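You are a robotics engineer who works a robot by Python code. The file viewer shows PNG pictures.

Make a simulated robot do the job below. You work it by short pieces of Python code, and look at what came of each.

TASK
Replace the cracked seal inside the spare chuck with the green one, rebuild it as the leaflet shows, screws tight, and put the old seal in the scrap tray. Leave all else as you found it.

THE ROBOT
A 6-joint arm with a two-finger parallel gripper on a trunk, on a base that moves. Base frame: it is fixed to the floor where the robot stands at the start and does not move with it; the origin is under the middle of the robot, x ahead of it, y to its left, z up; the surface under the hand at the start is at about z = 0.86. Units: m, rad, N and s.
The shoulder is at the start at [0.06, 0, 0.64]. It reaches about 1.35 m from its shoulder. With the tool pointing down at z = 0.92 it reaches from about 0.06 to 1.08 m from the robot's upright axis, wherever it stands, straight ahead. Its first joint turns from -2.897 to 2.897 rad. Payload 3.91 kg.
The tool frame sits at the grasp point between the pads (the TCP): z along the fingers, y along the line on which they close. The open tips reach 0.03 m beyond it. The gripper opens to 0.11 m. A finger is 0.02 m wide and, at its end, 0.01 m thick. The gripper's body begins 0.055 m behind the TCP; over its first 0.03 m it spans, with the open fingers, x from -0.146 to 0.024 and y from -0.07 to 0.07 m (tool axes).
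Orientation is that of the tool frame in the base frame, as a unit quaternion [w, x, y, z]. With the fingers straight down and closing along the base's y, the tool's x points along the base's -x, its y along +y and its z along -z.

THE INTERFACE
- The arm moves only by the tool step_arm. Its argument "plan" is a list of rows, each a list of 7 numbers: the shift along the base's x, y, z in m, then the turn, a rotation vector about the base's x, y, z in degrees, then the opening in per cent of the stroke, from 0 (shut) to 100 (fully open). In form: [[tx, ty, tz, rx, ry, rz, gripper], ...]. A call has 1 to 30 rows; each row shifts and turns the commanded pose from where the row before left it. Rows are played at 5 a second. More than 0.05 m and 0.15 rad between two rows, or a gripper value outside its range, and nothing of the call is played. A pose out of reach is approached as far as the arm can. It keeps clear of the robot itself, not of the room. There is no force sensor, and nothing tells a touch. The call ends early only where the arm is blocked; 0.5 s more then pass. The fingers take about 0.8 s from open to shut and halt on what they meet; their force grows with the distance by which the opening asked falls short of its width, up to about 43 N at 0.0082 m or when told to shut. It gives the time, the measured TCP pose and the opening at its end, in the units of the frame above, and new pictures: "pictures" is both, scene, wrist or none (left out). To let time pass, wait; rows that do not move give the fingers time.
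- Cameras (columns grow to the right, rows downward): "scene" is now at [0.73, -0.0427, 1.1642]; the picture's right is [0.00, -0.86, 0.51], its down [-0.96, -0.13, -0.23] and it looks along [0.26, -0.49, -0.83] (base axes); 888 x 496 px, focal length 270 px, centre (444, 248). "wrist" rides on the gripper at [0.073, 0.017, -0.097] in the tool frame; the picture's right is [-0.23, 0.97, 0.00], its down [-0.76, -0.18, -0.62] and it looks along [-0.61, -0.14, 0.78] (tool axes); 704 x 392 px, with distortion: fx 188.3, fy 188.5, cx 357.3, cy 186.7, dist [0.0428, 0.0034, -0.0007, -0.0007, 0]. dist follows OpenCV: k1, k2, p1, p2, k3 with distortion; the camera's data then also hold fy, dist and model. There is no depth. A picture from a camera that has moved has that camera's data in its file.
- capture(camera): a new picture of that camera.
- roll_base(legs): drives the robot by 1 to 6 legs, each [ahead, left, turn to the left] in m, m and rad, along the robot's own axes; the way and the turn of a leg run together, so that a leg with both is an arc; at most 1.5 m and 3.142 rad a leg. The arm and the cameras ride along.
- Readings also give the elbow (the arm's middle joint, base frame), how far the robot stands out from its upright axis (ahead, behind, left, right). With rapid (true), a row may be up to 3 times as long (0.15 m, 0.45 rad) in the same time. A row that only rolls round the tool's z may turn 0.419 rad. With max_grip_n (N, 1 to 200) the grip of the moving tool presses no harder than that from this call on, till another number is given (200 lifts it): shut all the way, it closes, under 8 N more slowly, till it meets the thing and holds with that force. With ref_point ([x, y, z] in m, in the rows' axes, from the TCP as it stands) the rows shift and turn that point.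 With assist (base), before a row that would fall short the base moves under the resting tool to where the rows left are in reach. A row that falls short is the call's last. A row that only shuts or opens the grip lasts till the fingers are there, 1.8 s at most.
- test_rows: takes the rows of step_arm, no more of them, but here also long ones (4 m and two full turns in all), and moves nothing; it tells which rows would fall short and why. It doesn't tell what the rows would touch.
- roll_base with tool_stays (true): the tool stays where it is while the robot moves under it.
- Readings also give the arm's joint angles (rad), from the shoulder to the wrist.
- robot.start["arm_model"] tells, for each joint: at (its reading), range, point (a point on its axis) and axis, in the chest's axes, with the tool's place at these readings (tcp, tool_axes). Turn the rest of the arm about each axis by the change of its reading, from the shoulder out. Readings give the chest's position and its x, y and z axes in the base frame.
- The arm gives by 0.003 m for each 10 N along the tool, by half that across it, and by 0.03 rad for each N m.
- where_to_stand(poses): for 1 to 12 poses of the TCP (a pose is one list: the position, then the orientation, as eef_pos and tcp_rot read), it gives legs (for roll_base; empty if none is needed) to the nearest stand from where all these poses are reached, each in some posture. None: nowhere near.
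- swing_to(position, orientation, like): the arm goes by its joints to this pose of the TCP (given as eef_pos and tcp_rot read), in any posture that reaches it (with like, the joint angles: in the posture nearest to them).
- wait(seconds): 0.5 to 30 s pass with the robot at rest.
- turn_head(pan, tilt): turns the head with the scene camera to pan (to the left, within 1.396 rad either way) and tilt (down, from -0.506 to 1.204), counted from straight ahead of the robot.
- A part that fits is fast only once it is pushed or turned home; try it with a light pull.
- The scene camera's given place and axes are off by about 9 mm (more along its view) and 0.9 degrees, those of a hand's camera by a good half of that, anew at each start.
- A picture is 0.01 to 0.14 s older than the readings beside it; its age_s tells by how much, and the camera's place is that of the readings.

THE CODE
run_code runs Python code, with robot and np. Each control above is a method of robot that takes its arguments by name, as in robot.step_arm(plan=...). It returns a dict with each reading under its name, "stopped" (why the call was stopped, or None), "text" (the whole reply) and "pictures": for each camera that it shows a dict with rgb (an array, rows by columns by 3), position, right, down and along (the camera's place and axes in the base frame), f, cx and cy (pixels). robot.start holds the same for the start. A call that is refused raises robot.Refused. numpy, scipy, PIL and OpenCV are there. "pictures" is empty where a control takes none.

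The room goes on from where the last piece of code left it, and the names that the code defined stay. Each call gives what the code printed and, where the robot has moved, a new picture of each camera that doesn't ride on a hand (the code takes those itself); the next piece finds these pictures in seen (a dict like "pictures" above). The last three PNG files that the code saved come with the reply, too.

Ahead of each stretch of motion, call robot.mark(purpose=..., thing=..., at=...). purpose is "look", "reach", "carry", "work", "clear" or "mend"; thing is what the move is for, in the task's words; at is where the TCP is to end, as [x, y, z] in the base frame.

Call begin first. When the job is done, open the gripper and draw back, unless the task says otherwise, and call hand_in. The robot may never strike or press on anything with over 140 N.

Request:
begin()

```text
The code runs in /workdir/runs/start0.
clock: 0.0
eef_pos: [0.5943, 0.0039, 1.115]
tcp_rot: [0.0, 0.0, 1.0, -0.001]
opening: 0.1102
joint angles: [-0.007, -0.098, 0.0, 1.593, 0.0, 1.644, 0.007]
elbow: [0.0473, 0.0012, 1.2341]
robot x, y, heading: [0.0024, 0.0021, -0.002]
stands out: [0.742, 0.305, 0.305, 0.305]
chest position: [0.0611, -0.0004, 0.6394]
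chest axes: [[1.0, 0.0, -0.0025], [0.0, 1.0, 0.0], [0.0025, 0.0, 1.0]]
head pan, tilt: [-0.529, -0.267]
at 0 s; pictures: scene
```

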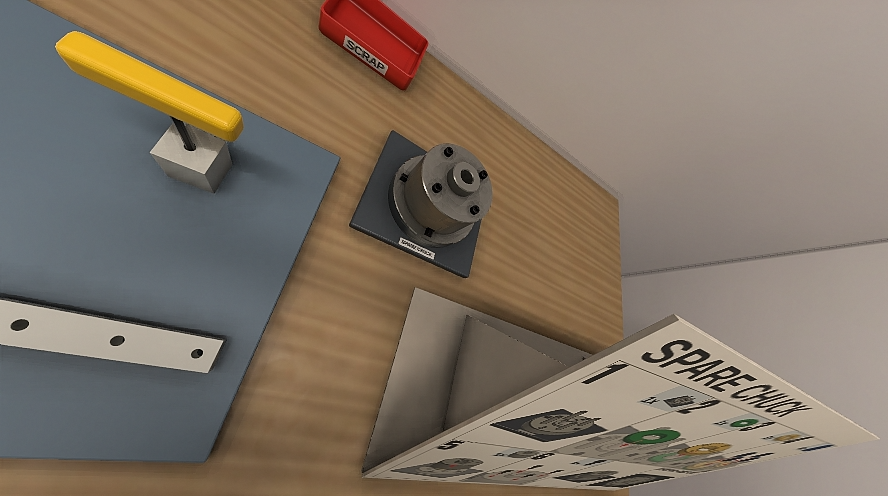

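```python
import numpy as np, cv2
from PIL import Image
s=robot.start
for k,v in s.items():
    if k!='pictures': print(k, v)
print({k:{a:b for a,b in v.items() if a!='rgb'} for k,v in s['pictures'].items()})
r=robot.capture(camera='wrist')
print(r['text'])
p=r['pictures']['wrist']
print({a:b for a,b in p.items() if a!='rgb'})
Image.fromarray(p['rgb']).resize((1408,784),Image.LANCZOS).save('w0.png')
```

```text
stopped None
text clock: 0.0
eef_pos: [0.5943, 0.0039, 1.115]
tcp_rot: [0.0, 0.0, 1.0, -0.001]
opening: 0.1102
joint angles: [-0.007, -0.098, 0.0, 1.593, 0.0, 1.644, 0.007]
elbow: [0.0473, 0.0012, 1.2341]
robot x, y, heading: [0.0024, 0.0021, -0.002]
stands out: [0.742, 0.305, 0.305, 0.305]
chest position: [0.0611, -0.0004, 0.6394]
chest axes: [[1.0, 0.0, -0.0025], [0.0, 1.0, 0.0], [0.0025, 0.0, 1.0]]
head pan, tilt: [-0.529, -0.267]
clock 0.0
eef_pos [0.5943, 0.0039, 1.115]
tcp_rot [0.0, 0.0, 1.0, -0.001]
opening 0.1102
joint angles [-0.007, -0.098, 0.0, 1.593, 0.0, 1.644, 0.007]
elbow [0.0473, 0.0012, 1.2341]
robot x, y, heading [0.0024, 0.0021, -0.002]
stands out [0.742, 0.305, 0.305, 0.305]
chest position [0.0611, -0.0004, 0.6394]
chest axes [[1.0, 0.0, -0.0025], [0.0, 1.0, 0.0], [0.0025, 0.0, 1.0]]
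head pan, tilt [-0.529, -0.267]
arm_model {'at': [-0.00768, -0.09739, 0.0, 1.59401, -0.00017, 1.6434, 0.0075], 'range': [[-2.86234, 2.86234], [-1.46608, 2.05949], [0.0, 0.0], [0.03491, 2.56563], [-2.86234, 2.86234], [-2.00713, 2.00713], [-3.00197, 3.00197]], 'point': [[-0.0012, 0.0, -0.1493], [-0.0016, 0.0, 0.0007], [-0.0194, -0.0001, 0.1776], [-0.0148, -0.0001, 0.5951], [0.1562, 0.0012, 0.6547], [0.5272, 0.004, 0.6832], [0.5275, 0.004, 0.6132]], 'axis': [[0.0025, 0.0, -1.0], [-0.0076, 1.0, 0.0], [0.0, 0.0, 0.0], [-0.0076, 1.0, 0.0], [0.997, 0.0076, 0.0767], [-0.0076, 1.0, -0.0002], [0.0042, -0.0002, -1.0]], 'slides': [False, False, False, False, False, False, False], 'tcp': [0.5281, 0.004, 0.4782], 'tool_axes': [[-1.0, -0.0001, -0.0042], [-0.0001, 1.0, -0.0002], [0.0042, -0.0002, -1.0]]}
{'scene': {'position': array([ 0.73  , -0.0427,  1.1642]), 'right': array([ 5.000e-04, -8.631e-01,  5.050e-01]), 'down': array([-0.9649, -0.133 , -0.2264]), 'along': array([ 0.2625, -0.4871, -0.8329]), 'f': 270.1, 'cx': 444.0, 'cy': 248.0, 'age_s': 0.027}, 'wrist': {'position': array([0.5214, 0.0207, 1.2119]), 'right': array([0.2262, 0.9741, 0.0014]), 'down': array([ 0.7617, -0.1778,  0.623 ]), 'along': array([ 0.6071, -0.1399, -0.7822]), 'f': 188.3, 'cx': 357.3, 'cy': 186.7, 'fy': 188.5, 'dist': array([ 0.0428,  0.0034, -0.0007, -0.0007,  0.    ]), 'model': 'radial', 'age_s': 0.023}}
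taken
{'position': array([0.5214, 0.0207, 1.2119]), 'right': array([0.2262, 0.9741, 0.0014]), 'down': array([ 0.7617, -0.1778,  0.623 ]), 'along': array([ 0.6071, -0.1399, -0.7822]), 'f': 188.3, 'cx': 357.3, 'cy': 186.7, 'fy': 188.5, 'dist': array([ 0.0428,  0.0034, -0.0007, -0.0007,  0.    ]), 'model': 'radial', 'age_s': 0.023}
at 0 s; pictures: w0.png
```

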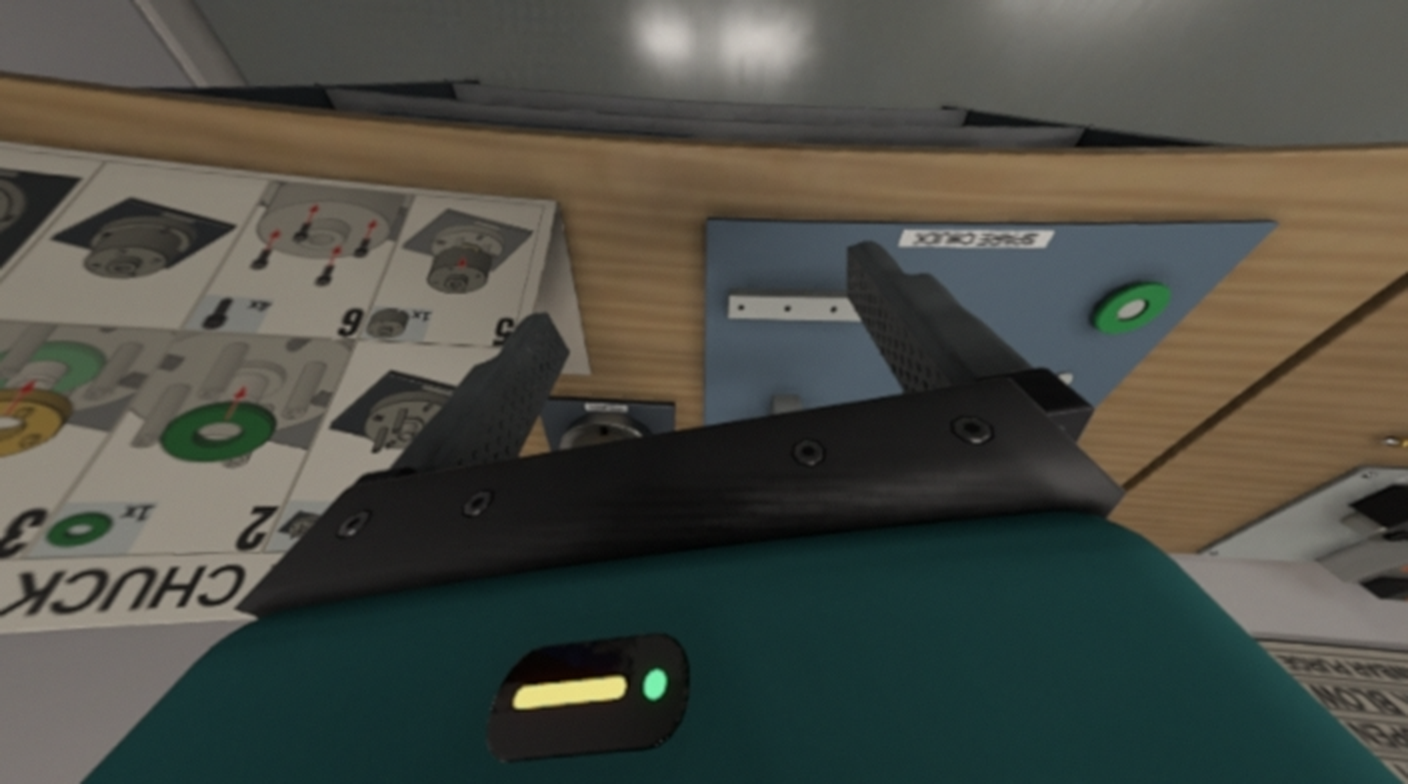

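```python
def save(p,name,k=2,box=None):
    im=Image.fromarray(p['rgb'] if isinstance(p,dict) else p)
    if box: im=im.crop(box)
    im.resize((int(im.width*k),int(im.height*k)),Image.LANCZOS).save(name)
def info(p): return {a:(np.round(b,4).tolist() if hasattr(b,'shape') else b) for a,b in p.items() if a!='rgb'}
S0=robot.start['pictures']['scene']; W0=p
save(S0,'s0.png',2)
robot.mark(purpose='look',thing='spare chuck and leaflet',at=[0.5943,0.0039,1.115])
r=robot.turn_head(pan=0.0,tilt=-0.267)
print(r['text']); S1=r['pictures']['scene']; print(info(S1))
```

```text
clock: 1.4
eef_pos: [0.5944, 0.0039, 1.1148]
tcp_rot: [-0.001, 0.0, 1.0, -0.001]
opening: 0.1102
joint angles: [-0.007, -0.098, 0.0, 1.593, 0.0, 1.644, 0.007]
elbow: [0.048, -0.0024, 1.2328]
robot x, y, heading: [0.0024, 0.0021, -0.002]
stands out: [0.742, 0.305, 0.305, 0.305]
chest position: [0.0611, -0.0004, 0.6394]
chest axes: [[1.0, 0.0, -0.0025], [0.0, 1.0, 0.0], [0.0025, 0.0, 1.0]]
head pan, tilt: [-0.002, -0.267]
{'position': [0.7302, 0.0039, 1.1512], 'right': [0.0001, -1.0, 0.0021], 'down': [-0.9652, -0.0007, -0.2613], 'along': [0.2613, -0.002, -0.9652], 'f': 270.1, 'cx': 444.0, 'cy': 248.0, 'age_s': 0.04}
at 1 s; pictures: scene, s0.png
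```

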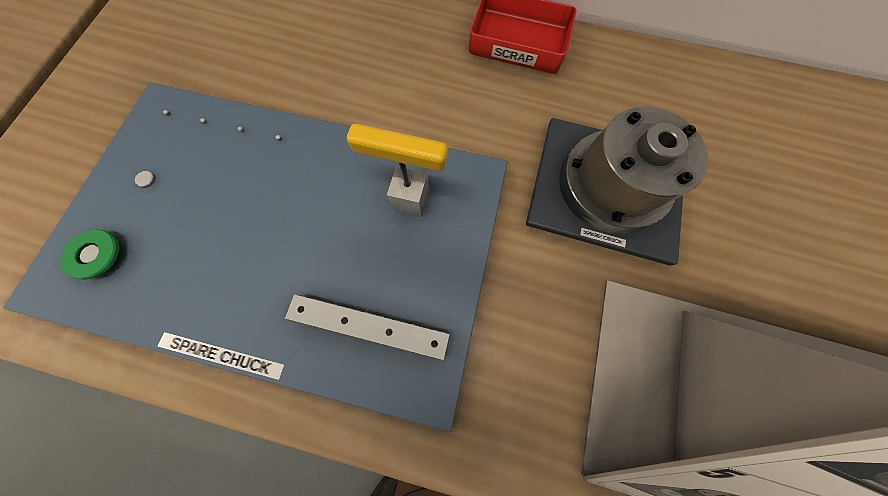

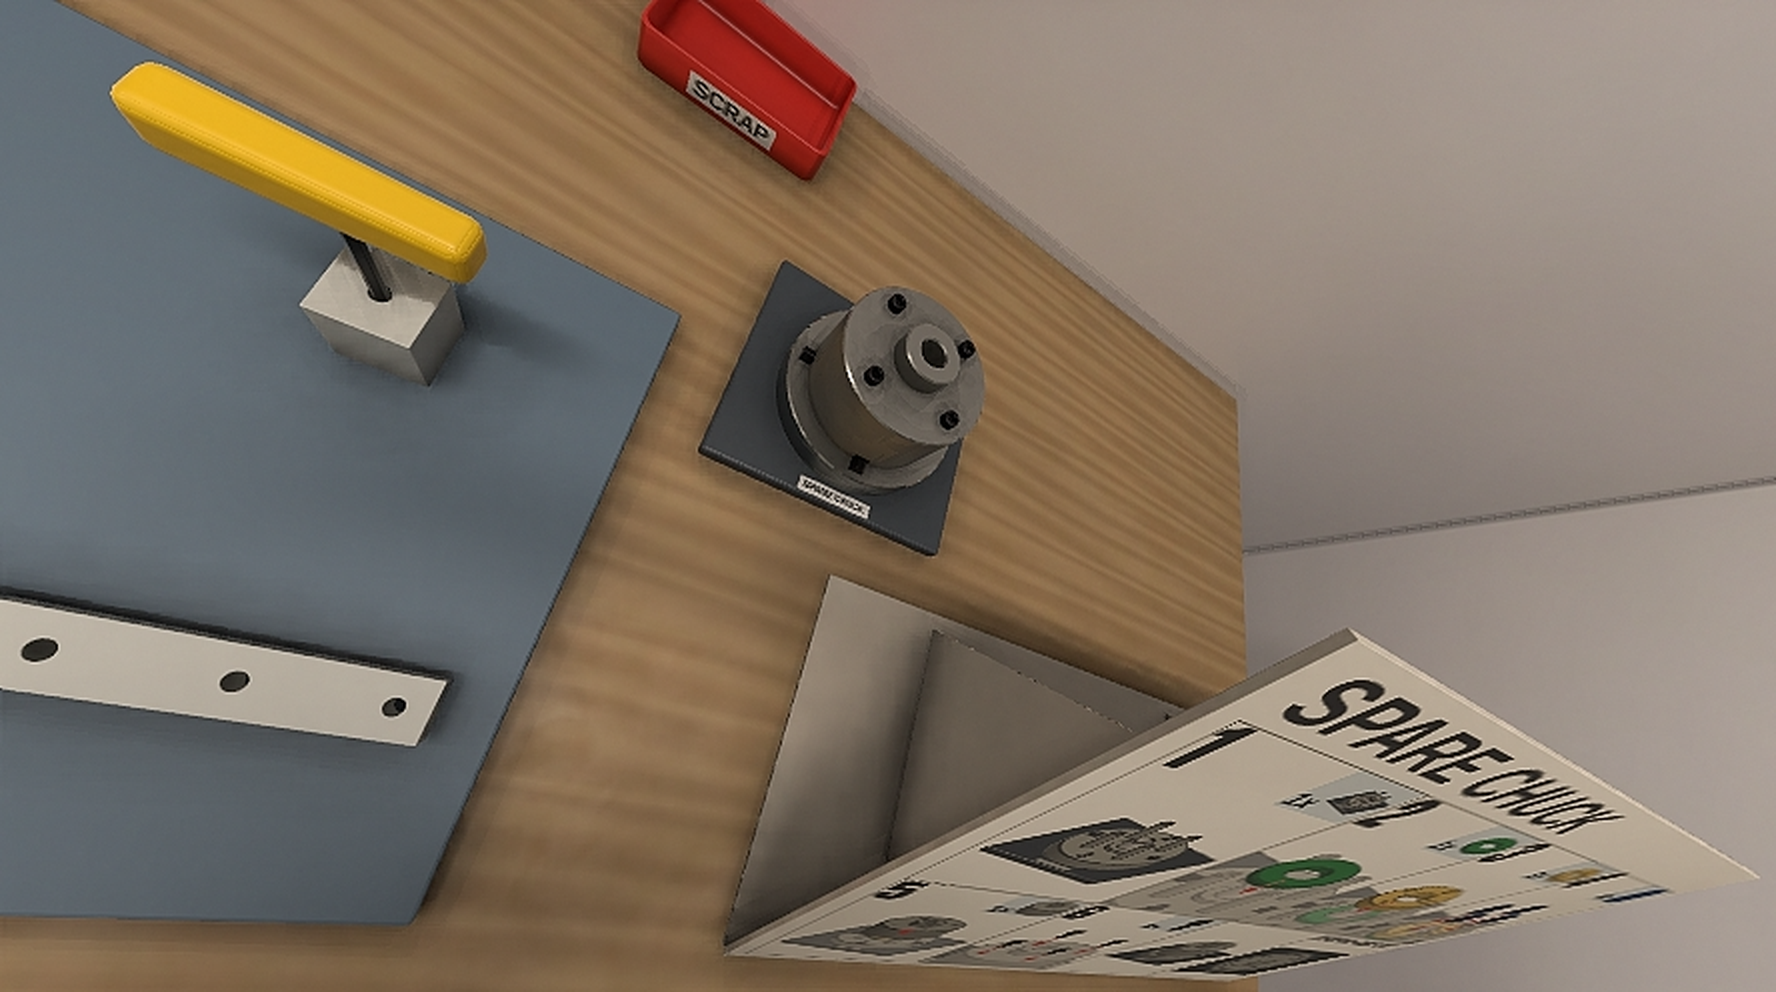

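```python
def ray(p,u,v):
    fx=p['f']; fy=p.get('fy',fx)
    if 'dist' in p and p['dist'] is not None:
        K=np.array([[fx,0,p['cx']],[0,fy,p['cy']],[0,0,1.]])
        x,y=cv2.undistortPoints(np.array([[[u,v]]],float),K,np.array(p['dist'],float))[0,0]
    else: x=(u-p['cx'])/fx; y=(v-p['cy'])/fy
    d=x*np.array(p['right'])+y*np.array(p['down'])+np.array(p['along'])
    return np.array(p['position'],float),d/np.linalg.norm(d)
def hit(p,u,v,z):
    o,d=ray(p,u,v); return o+d*(z-o[2])/d[2]
def proj(p,X):
    X=np.asarray(X,float); D=X-np.array(p['position'])
    x=D@np.array(p['right']); y=D@np.array(p['down']); z=D@np.array(p['along'])
    x=x/z; y=y/z
    if 'dist' in p and p['dist'] is not None:
        k1,k2,p1,p2,k3=p['dist']; r2=x*x+y*y; f=1+k1*r2+k2*r2**2+k3*r2**3
        x,y=x*f+2*p1*x*y+p2*(r2+2*x*x), y*f+p1*(r2+2*y*y)+2*p2*x*y
    return np.stack([p['f']*x+p['cx'],p.get('fy',p['f'])*y+p['cy']],-1)
def tri(obs):
    A=np.zeros((3,3));b=np.zeros(3);R=[]
    for p,u,v in obs:
        o,d=ray(p,u,v); M=np.eye(3)-np.outer(d,d); A+=M; b+=M@o; R.append((o,M))
    X=np.linalg.solve(A,b)
    return X,[round(float(np.linalg.norm(M@(X-o))),4) for o,M in R]
def rect(p,O,ex,ey,w,h,res):
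    # picture of a plane: O top-left, ex right, ey down (unit), w,h in m
    a,b=np.meshgrid(np.arange(int(w/res))*res,np.arange(int(h/res))*res)
    X=np.array(O)+a[...,None]*np.array(ex)+b[...,None]*np.array(ey)
    uv=proj(p,X).astype(np.float32)
    return cv2.remap(p['rgb'],uv[...,0],uv[...,1],cv2.INTER_CUBIC)
for n,(u,v) in dict(matNL=(5,307),matNR=(451,431),matFR=(507,161),matFL=(150,84),seal=(90,254),peg=(144,179),pin1=(166,113),pin4=(278,137),lfront=(584,474),lback=(607,282),cbNL=(527,225),cbNR=(678,264),cbFL=(552,119),scrapL=(471,54),scrapR=(558,73),rack1=(301,309),rack4=(434,343),block=(405,213)).items():
    print(n,np.round(hit(S1,u,v,0.86),3))
for n,o in dict(matNR=[(S1,451,431),(S0,207,461),(W0,353.5,110)],matFR=[(S1,507,161),(S0,340,158)],lfront=[(S1,584,474),(S0,362,474),(W0,277.5,101)],matNL=[(S1,5,307),(W0,638,111)],seal=[(S1,90,254),(W0,566,154)],rack4=[(S1,434,343),(S0,197,353),(W0,370.5,154)]).items(): print(n,tri(o))
Image.fromarray(W0['rgb'][::-1,::-1]).crop((390,60,704,340)).resize((1256,1120),Image.LANCZOS).save('a.png')
save(S1,'b.png',5,(500,80,740,290))
```

```text
matNL [0.744 0.465 0.86 ]
matNR [ 0.63  -0.003  0.86 ]
matFR [ 0.919 -0.074  0.86 ]
matFL [1.035 0.395 0.86 ]
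seal [0.802 0.395 0.86 ]
peg [0.894 0.362 0.86 ]
pin1 [0.989 0.362 0.86 ]
pin4 [0.953 0.212 0.86 ]
lfront [ 0.596 -0.124  0.86 ]
lback [ 0.771 -0.173  0.86 ]
cbNL [ 0.836 -0.092  0.86 ]
cbNR [ 0.791 -0.254  0.86 ]
cbFL [ 0.981 -0.135  0.86 ]
scrapL [ 1.088 -0.034  0.86 ]
scrapR [ 1.055 -0.151  0.86 ]
rack1 [0.742 0.154 0.86 ]
rack4 [0.709 0.013 0.86 ]
block [0.851 0.048 0.86 ]
matNR (array([ 0.62461939, -0.00686244,  0.85090779]), [0.004, 0.002, 0.003])
matFR (array([ 0.93395871, -0.08069052,  0.8347134 ]), [0.0016, 0.0016])
lfront (array([ 0.58219879, -0.13728208,  0.83955702]), [0.0048, 0.0031, 0.0051])
matNL (array([0.74368258, 0.45681617, 0.86276598]), [0.002, 0.002])
seal (array([0.79731433, 0.37185842, 0.87555816]), [0.0015, 0.0015])
rack4 (array([0.7077914 , 0.00926515, 0.87532017]), [0.0042, 0.0014, 0.0041])
at 1 s; pictures: a.png, b.png
```

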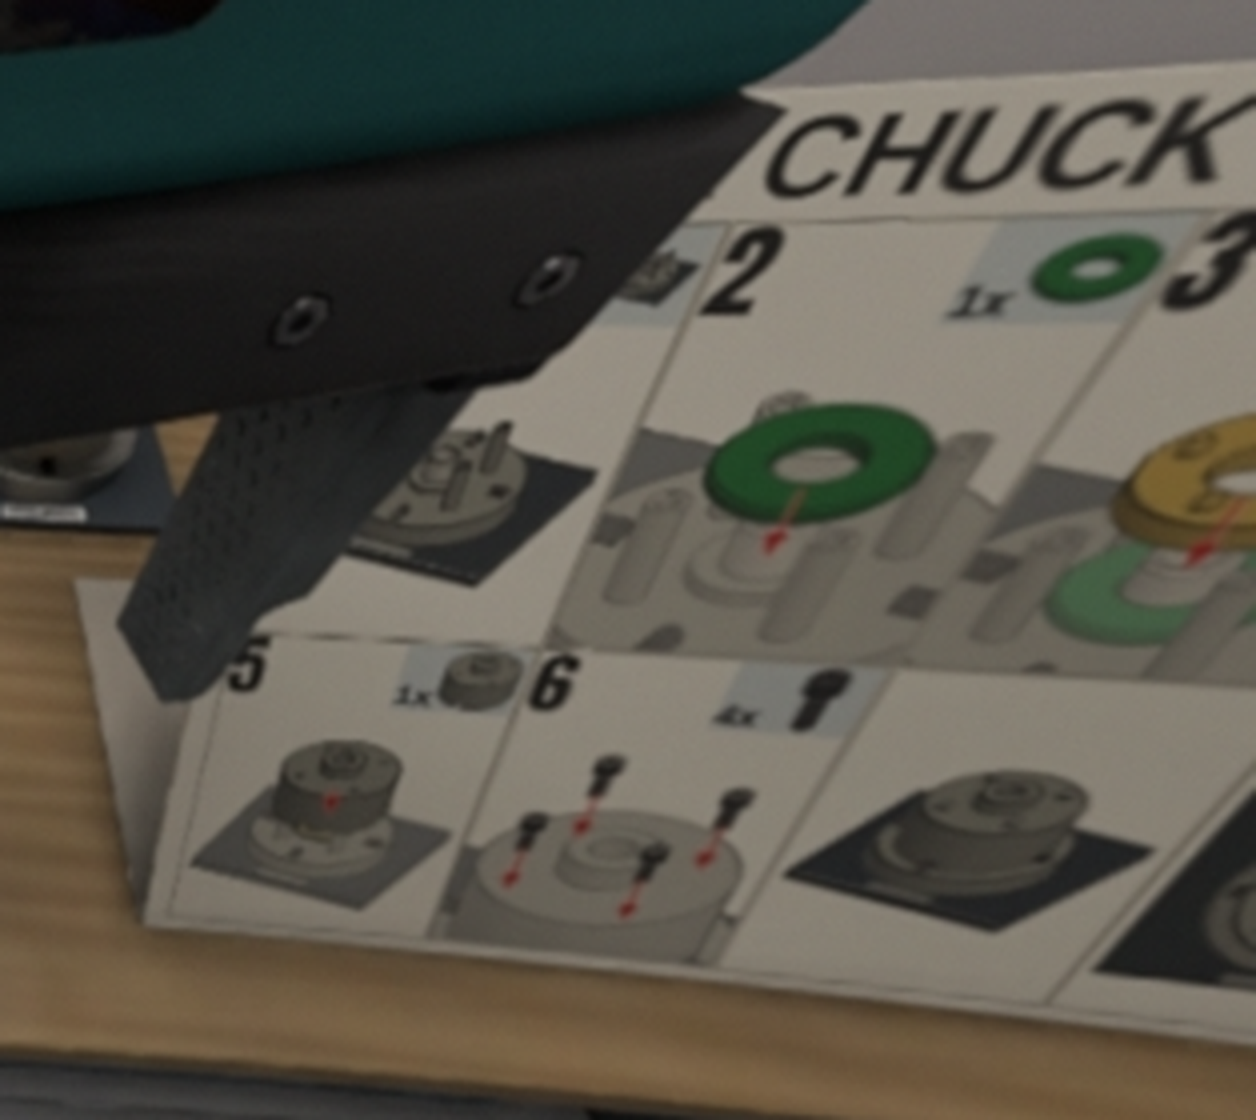

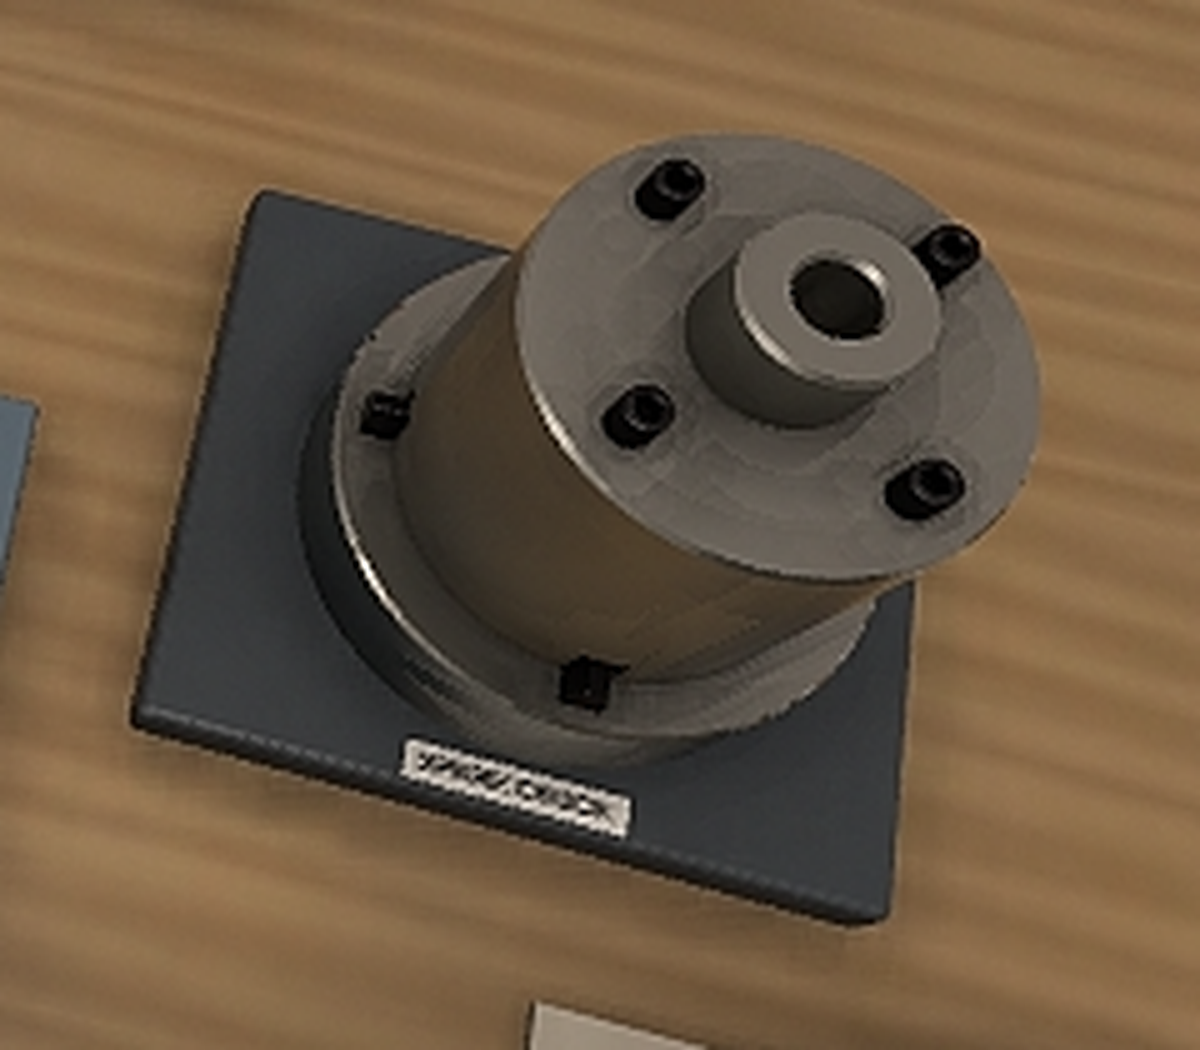

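```python
robot.mark(purpose='look',thing='leaflet',at=[0.5943,0.0039,1.115])
r=robot.turn_head(pan=-0.9,tilt=0.2)
print(r['text']); S2=r['pictures']['scene']; print(info(S2))
save(S2,'a.png',2)
```

```text
clock: 3.0
eef_pos: [0.5944, 0.0039, 1.1148]
tcp_rot: [-0.001, 0.0, 1.0, -0.001]
opening: 0.1102
joint angles: [-0.007, -0.098, 0.0, 1.593, 0.0, 1.644, 0.007]
elbow: [0.048, -0.0024, 1.2328]
robot x, y, heading: [0.0024, 0.0021, -0.002]
stands out: [0.714, 0.305, 0.305, 0.305]
chest position: [0.0611, -0.0004, 0.6394]
chest axes: [[1.0, 0.0, -0.0025], [0.0, 1.0, 0.0], [0.0025, 0.0, 1.0]]
head pan, tilt: [-0.899, 0.201]
{'position': [0.6831, -0.0787, 1.1781], 'right': [0.0015, -0.6222, 0.7828], 'down': [-0.9797, 0.156, 0.1259], 'along': [-0.2004, -0.7671, -0.6094], 'f': 270.1, 'cx': 444.0, 'cy': 248.0, 'age_s': 0.036}
at 3 s; pictures: scene, a.png
```

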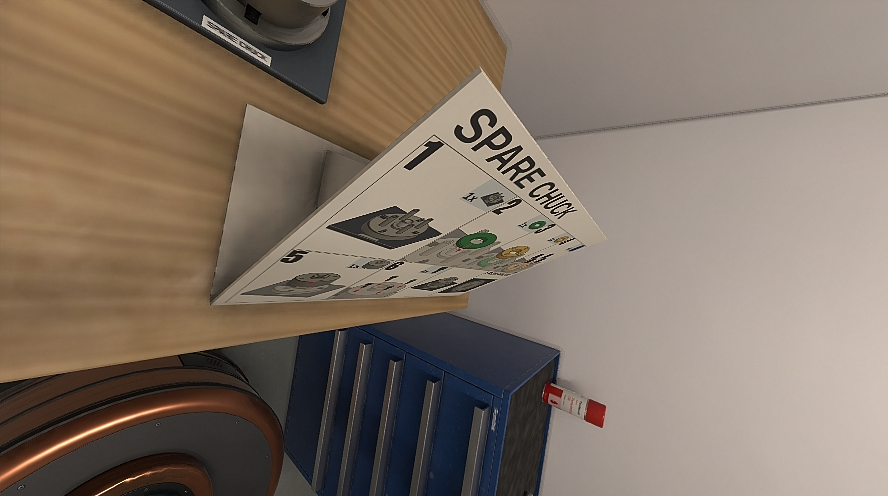

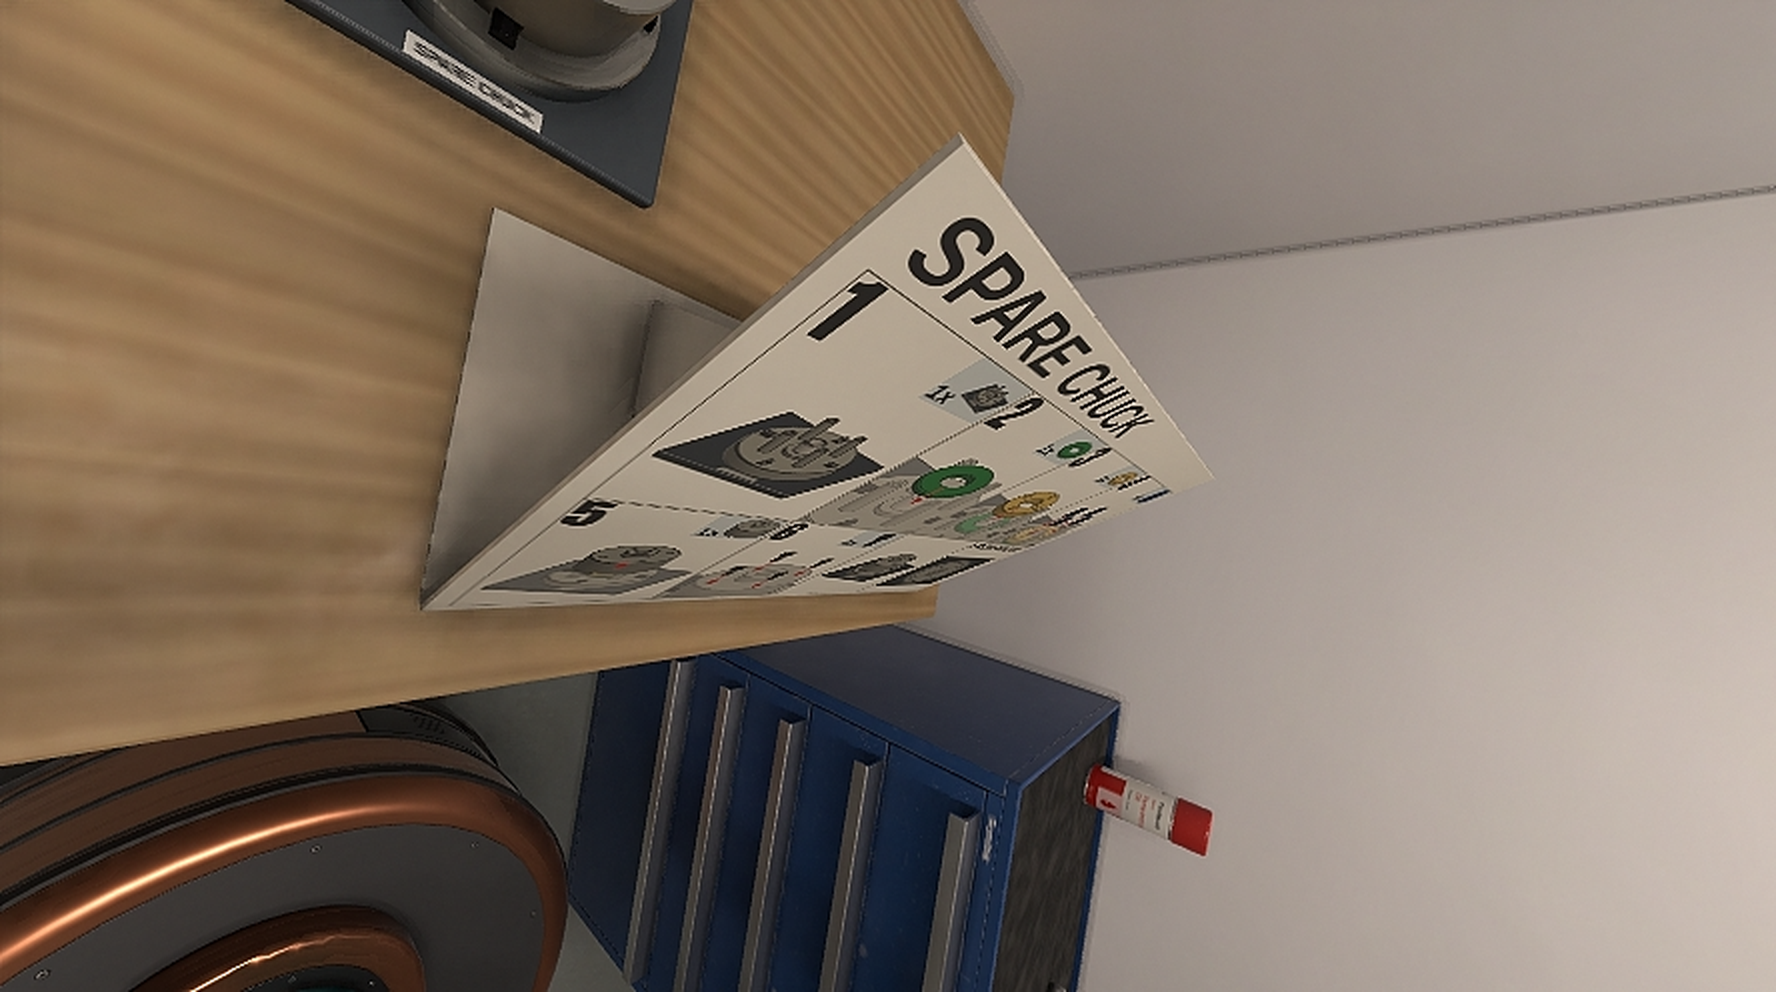

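```python
TL=tri([(S0,676,316),(S2,481,69)]);TR=tri([(S0,879,438),(S2,607,238)]);BL=tri([(S0,362,474),(S2,211,304),(S1,584,476),(W0,277.5,101)])
print(TL,TR,BL)
print(tri([(S0,415,288),(S1,607,282),(S2,247,104)]),tri([(S0,468,277),(S1,678,264),(S2,325,103)]))
src=np.float32([[481,70],[607,238],[466,293],[213,304]]); dst=np.float32([[0,0],[1400,0],[1400,900],[0,900]])
Image.fromarray(cv2.warpPerspective(S2['rgb'],cv2.getPerspectiveTransform(src,dst),(1400,900),flags=cv2.INTER_CUBIC)).save('a.png')
```

```text
(array([ 0.73235818, -0.18371633,  1.11348088]), [0.0003, 0.0003]) (array([ 0.60328411, -0.64233714,  1.10917796]), [0.0007, 0.0007]) (array([ 0.58114666, -0.13418268,  0.84486424]), [0.0007, 0.0059, 0.0058, 0.0058])
(array([ 0.77343105, -0.19021935,  0.83205726]), [0.0018, 0.0016, 0.0019]) (array([ 0.79318151, -0.27183073,  0.83967953]), [0.0015, 0.002, 0.0028])
at 3 s; pictures: a.png
```

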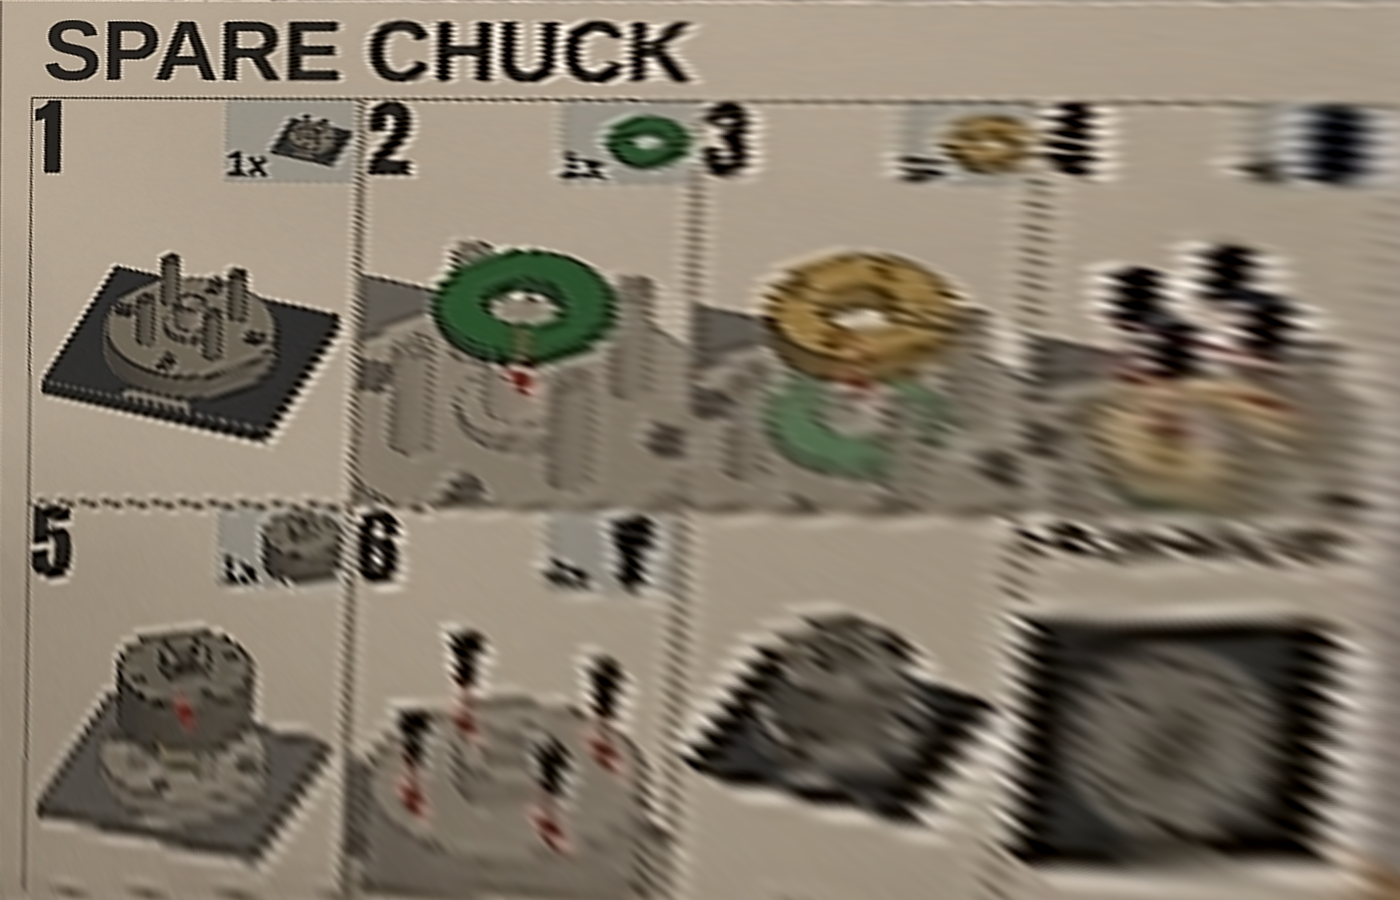

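```python
from scipy.spatial.transform import Rotation as Rot, Slerp
R0=np.diag([-1.,1,-1])
def Ryaw(deg): return Rot.from_euler('z',deg,degrees=True).as_matrix()@R0
def q2R(q): return Rot.from_quat([q[1],q[2],q[3],q[0]]).as_matrix()
def R2q(R):
    q=Rot.from_matrix(R).as_quat(); return [float(q[3]),float(q[0]),float(q[1]),float(q[2])]
def yawof(R): return np.degrees(np.arctan2(-R[1,0],-R[0,0]))
class St: pass
C=St(); C.p=np.array([0.5943,0.0039,1.115]); C.R=R0.copy(); C.g=100.; C.last=None
def rows_for(wps,p=None,R=None,g=None,v=0.045,w=0.14):
    # wps: list of (pos, R or None, grip or None[, step])
    p=C.p.copy() if p is None else np.array(p); R=C.R.copy() if R is None else R; g=C.g if g is None else g
    rows=[]
    for wp in wps:
        P=p if wp[0] is None else np.array(wp[0],float); Q=R if wp[1] is None else wp[1]; G=g if wp[2] is None else wp[2]
        vv=wp[3] if len(wp)>3 else v
        rv=Rot.from_matrix(Q@R.T).as_rotvec(); d=P-p
        n=max(1,int(np.ceil(np.linalg.norm(d)/vv-1e-9)),int(np.ceil(np.linalg.norm(rv)/w-1e-9)))
        for i in range(n): rows.append([*(d/n),*np.degrees(rv/n),g+(G-g)*(i+1)/n])
        p,R,g=P,Q,G
    return [[float(x) for x in r_] for r_ in rows],p,R,g
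def show(r):
    R=q2R(r['tcp_rot']); 
    print('t',r['clock'],'pos',r['eef_pos'],'err',np.round((np.array(r['eef_pos'])-C.p)*1000,1),'yaw %.2f'%yawof(R),'zax',np.round(R[:,2],4),'open',r['opening'],'q',r['joint angles'],'stopped',r['stopped'])
def play(rows,pics=None,**kw):
    for i in range(0,len(rows),30):
        ch=rows[i:i+30]; k=dict(kw)
        if pics and i+30>=len(rows): k['pictures']=pics
        r=robot.step_arm(plan=ch,**k)
        for q in ch:
            C.p=C.p+np.array(q[:3]); C.R=Rot.from_rotvec(np.radians(q[3:6])).as_matrix()@C.R; C.g=q[6]
        C.last=r
        if r['stopped']:
            print('STOPPED',r['text']); break
    show(r); return r
def go(wps,pics=None,v=0.045,w=0.14,**kw):
    rows,*_=rows_for(wps,v=v,w=w); return play(rows,pics,**kw)
wps=[([0.46,-0.08,1.17],Ryaw(-10),None),([0.38,-0.2,1.18],Ryaw(-20),None),([0.35,-0.33,1.17],Ryaw(-30),None)]
print(robot.test_rows(plan=rows_for(wps)[0])['text'])
robot.mark(purpose='look',thing='leaflet',at=[0.35,-0.33,1.17])
r=go(wps,'both'); print(r['text'])
for k in r['pictures']: print(info(r['pictures'][k]))
S3=r['pictures']['scene']; W3=r['pictures']['wrist']; save(W3,'a.png',2)
```

```text
every row is in reach
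t 6.4 pos [0.3502, -0.3304, 1.1698] err [ 0.2 -0.4 -0.2] yaw -30.02 zax [-4.4e-03 -9.0e-04 -1.0e+00] open 0.1102 q [0.852, -0.23, 0.0, 1.613, 0.0, 1.761, -0.328] stopped None
clock: 6.4
eef_pos: [0.3502, -0.3304, 1.1698]
tcp_rot: [-0.002, 0.259, 0.966, -0.001]
opening: 0.1102
joint angles: [0.852, -0.23, 0.0, 1.613, 0.0, 1.761, -0.328]
elbow: [-0.0014, 0.0688, 1.2275]
joints allow a turn about the tool's z of: [3.142, -2.618]
robot x, y, heading: [0.0024, 0.0021, -0.002]
stands out: [0.454, 0.305, 0.305, 0.466]
chest position: [0.0604, -0.0002, 0.6393]
chest axes: [[1.0, -0.0001, -0.0015], [0.0001, 1.0, 0.0006], [0.0015, -0.0006, 1.0]]
head pan, tilt: [-0.899, 0.201]
{'position': [0.3865, -0.4466, 1.2333], 'right': [-0.3082, -0.5404, 0.7829], 'down': [-0.7705, 0.6245, 0.1277], 'along': [-0.5579, -0.5639, -0.6088], 'f': 270.1, 'cx': 444.0, 'cy': 248.0, 'age_s': 0.036}
{'position': [0.2953, -0.2794, 1.2668], 'right': [0.6835, 0.73, -0.001], 'down': [0.5722, -0.5348, 0.6217], 'along': [0.4532, -0.4256, -0.7833], 'f': 188.3, 'cx': 357.3, 'cy': 186.7, 'fy': 188.5, 'dist': [0.0428, 0.0034, -0.0007, -0.0007, 0.0], 'model': 'radial', 'age_s': 0.032}
at 6 s; pictures: scene, a.png
```

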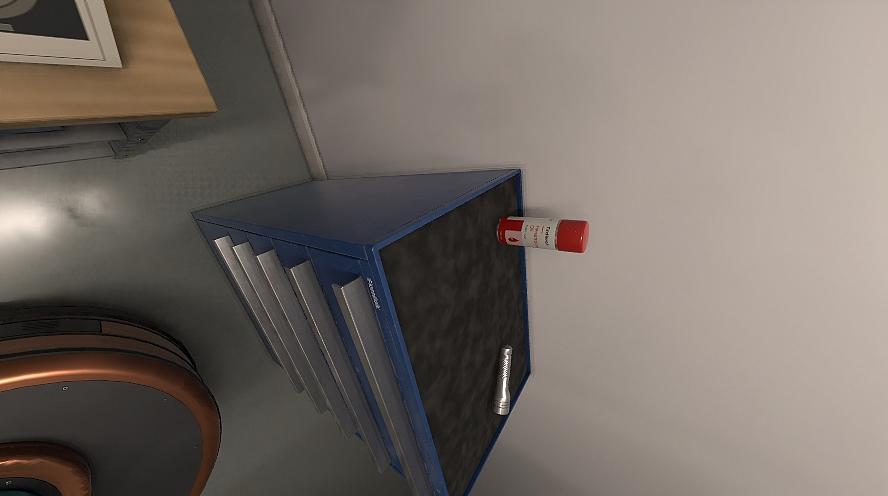

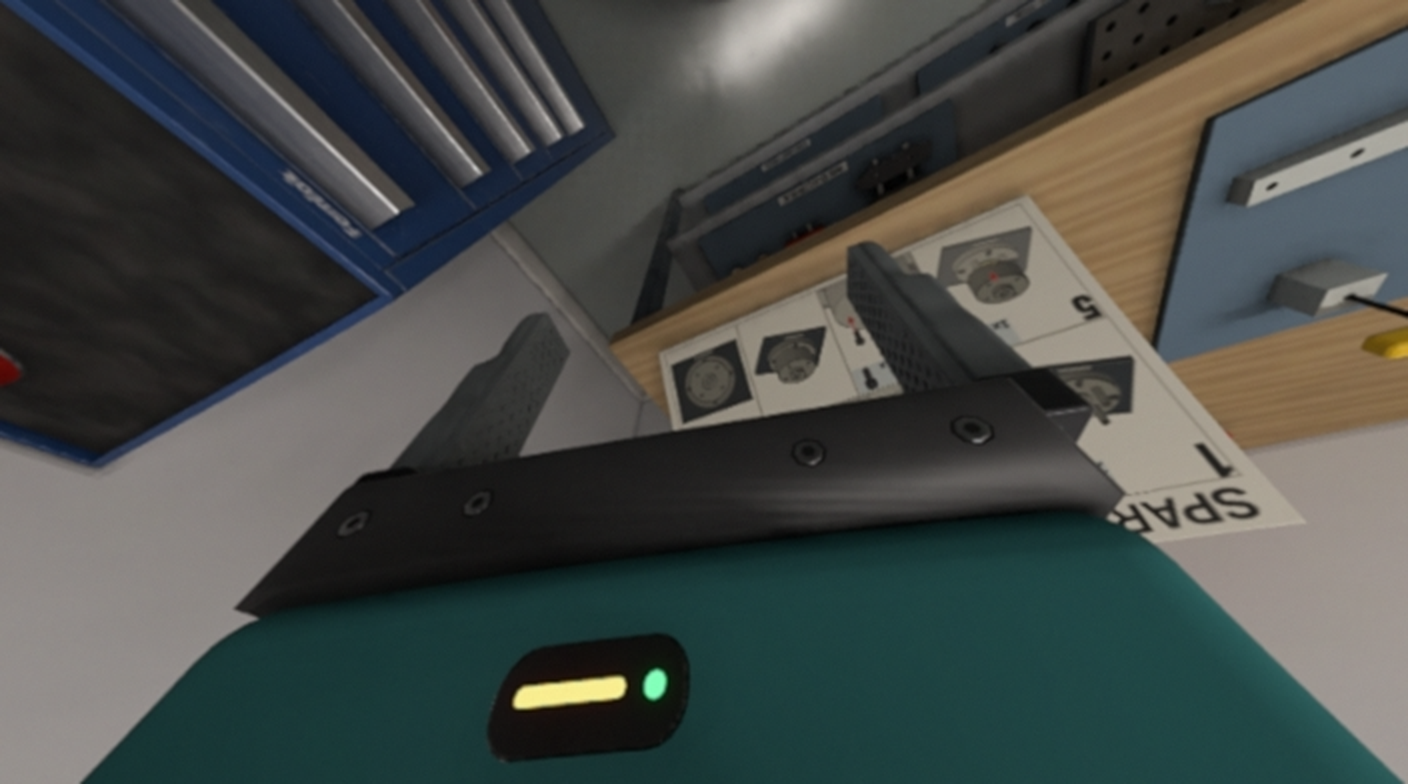

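```python
r=robot.turn_head(pan=0.0,tilt=-0.5)
S4=r['pictures']['scene']; print(info(S4)); print(r['text'])
save(S4,'a.png',2)
```

```text
{'position': [0.4863, -0.4086, 1.2205], 'right': [-0.4994, -0.8664, -0.0001], 'down': [-0.7617, 0.4391, -0.4765], 'along': [0.4129, -0.2379, -0.8792], 'f': 270.1, 'cx': 444.0, 'cy': 248.0, 'age_s': 0.031}
clock: 8.0
eef_pos: [0.3504, -0.3305, 1.1697]
tcp_rot: [-0.002, 0.259, 0.966, -0.001]
opening: 0.1102
joint angles: [0.852, -0.23, 0.0, 1.613, 0.0, 1.761, -0.328]
elbow: [0.0005, 0.0695, 1.2292]
robot x, y, heading: [0.0024, 0.0021, -0.002]
stands out: [0.508, 0.305, 0.305, 0.443]
chest position: [0.0605, -0.0002, 0.6393]
chest axes: [[1.0, 0.0, -0.0015], [0.0, 1.0, 0.0007], [0.0015, -0.0007, 1.0]]
head pan, tilt: [0.0, -0.501]
at 8 s; pictures: scene, a.png
```

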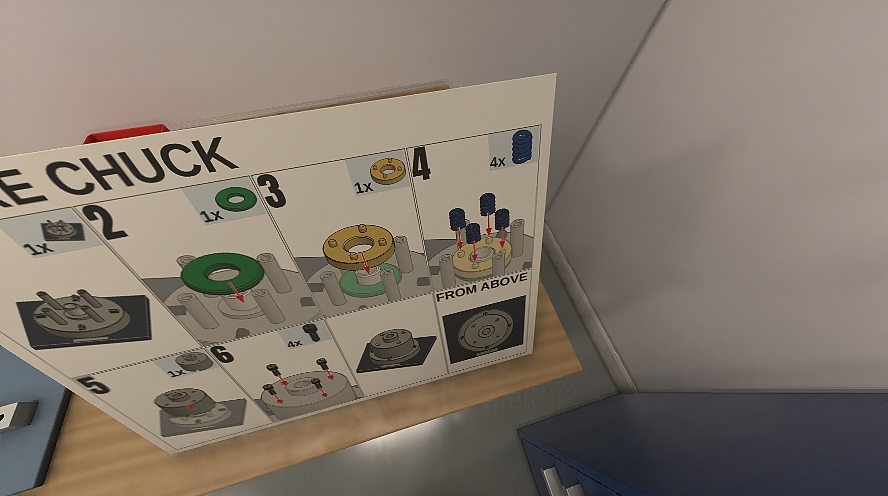

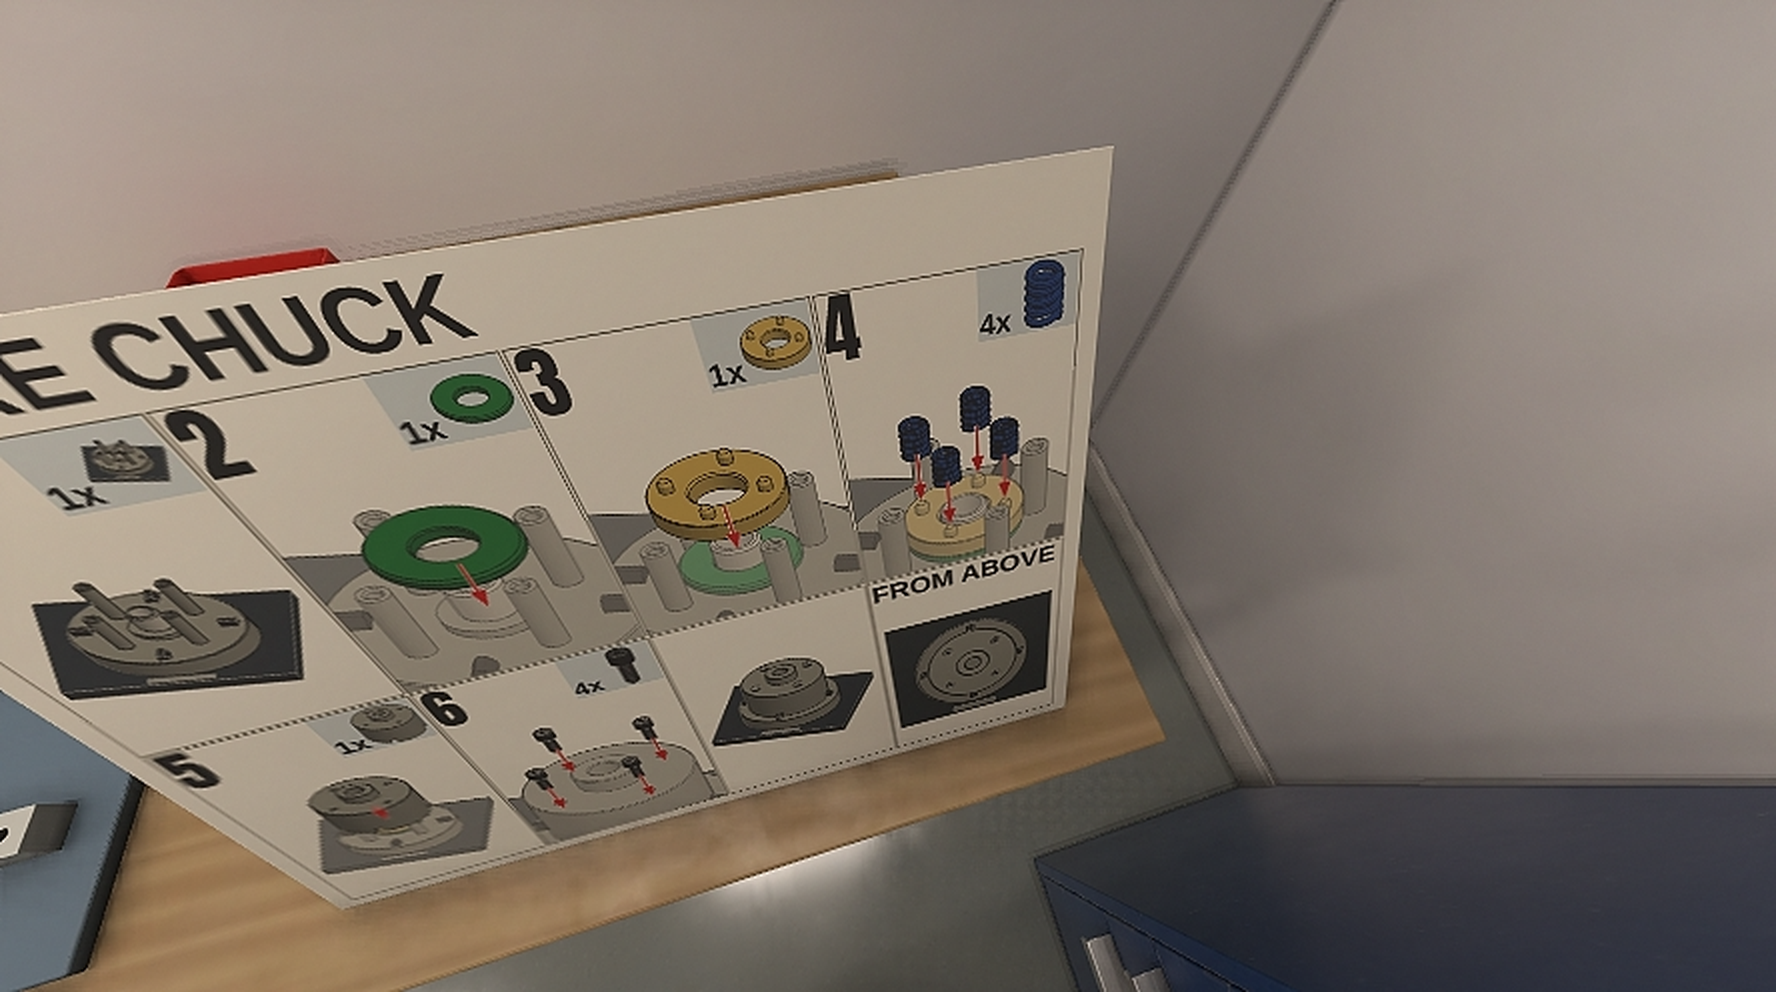

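```python
save(S4,'a.png',5,(280,110,560,380))
save(S4,'b.png',5,(0,190,300,460))
print(tri([(S0,879,438),(S2,607,238),(S4,556,74)]))
```

```text
(array([ 0.61546513, -0.57157678,  1.11608922]), [0.003, 0.0027, 0.0015])
at 8 s; pictures: a.png, b.png
```

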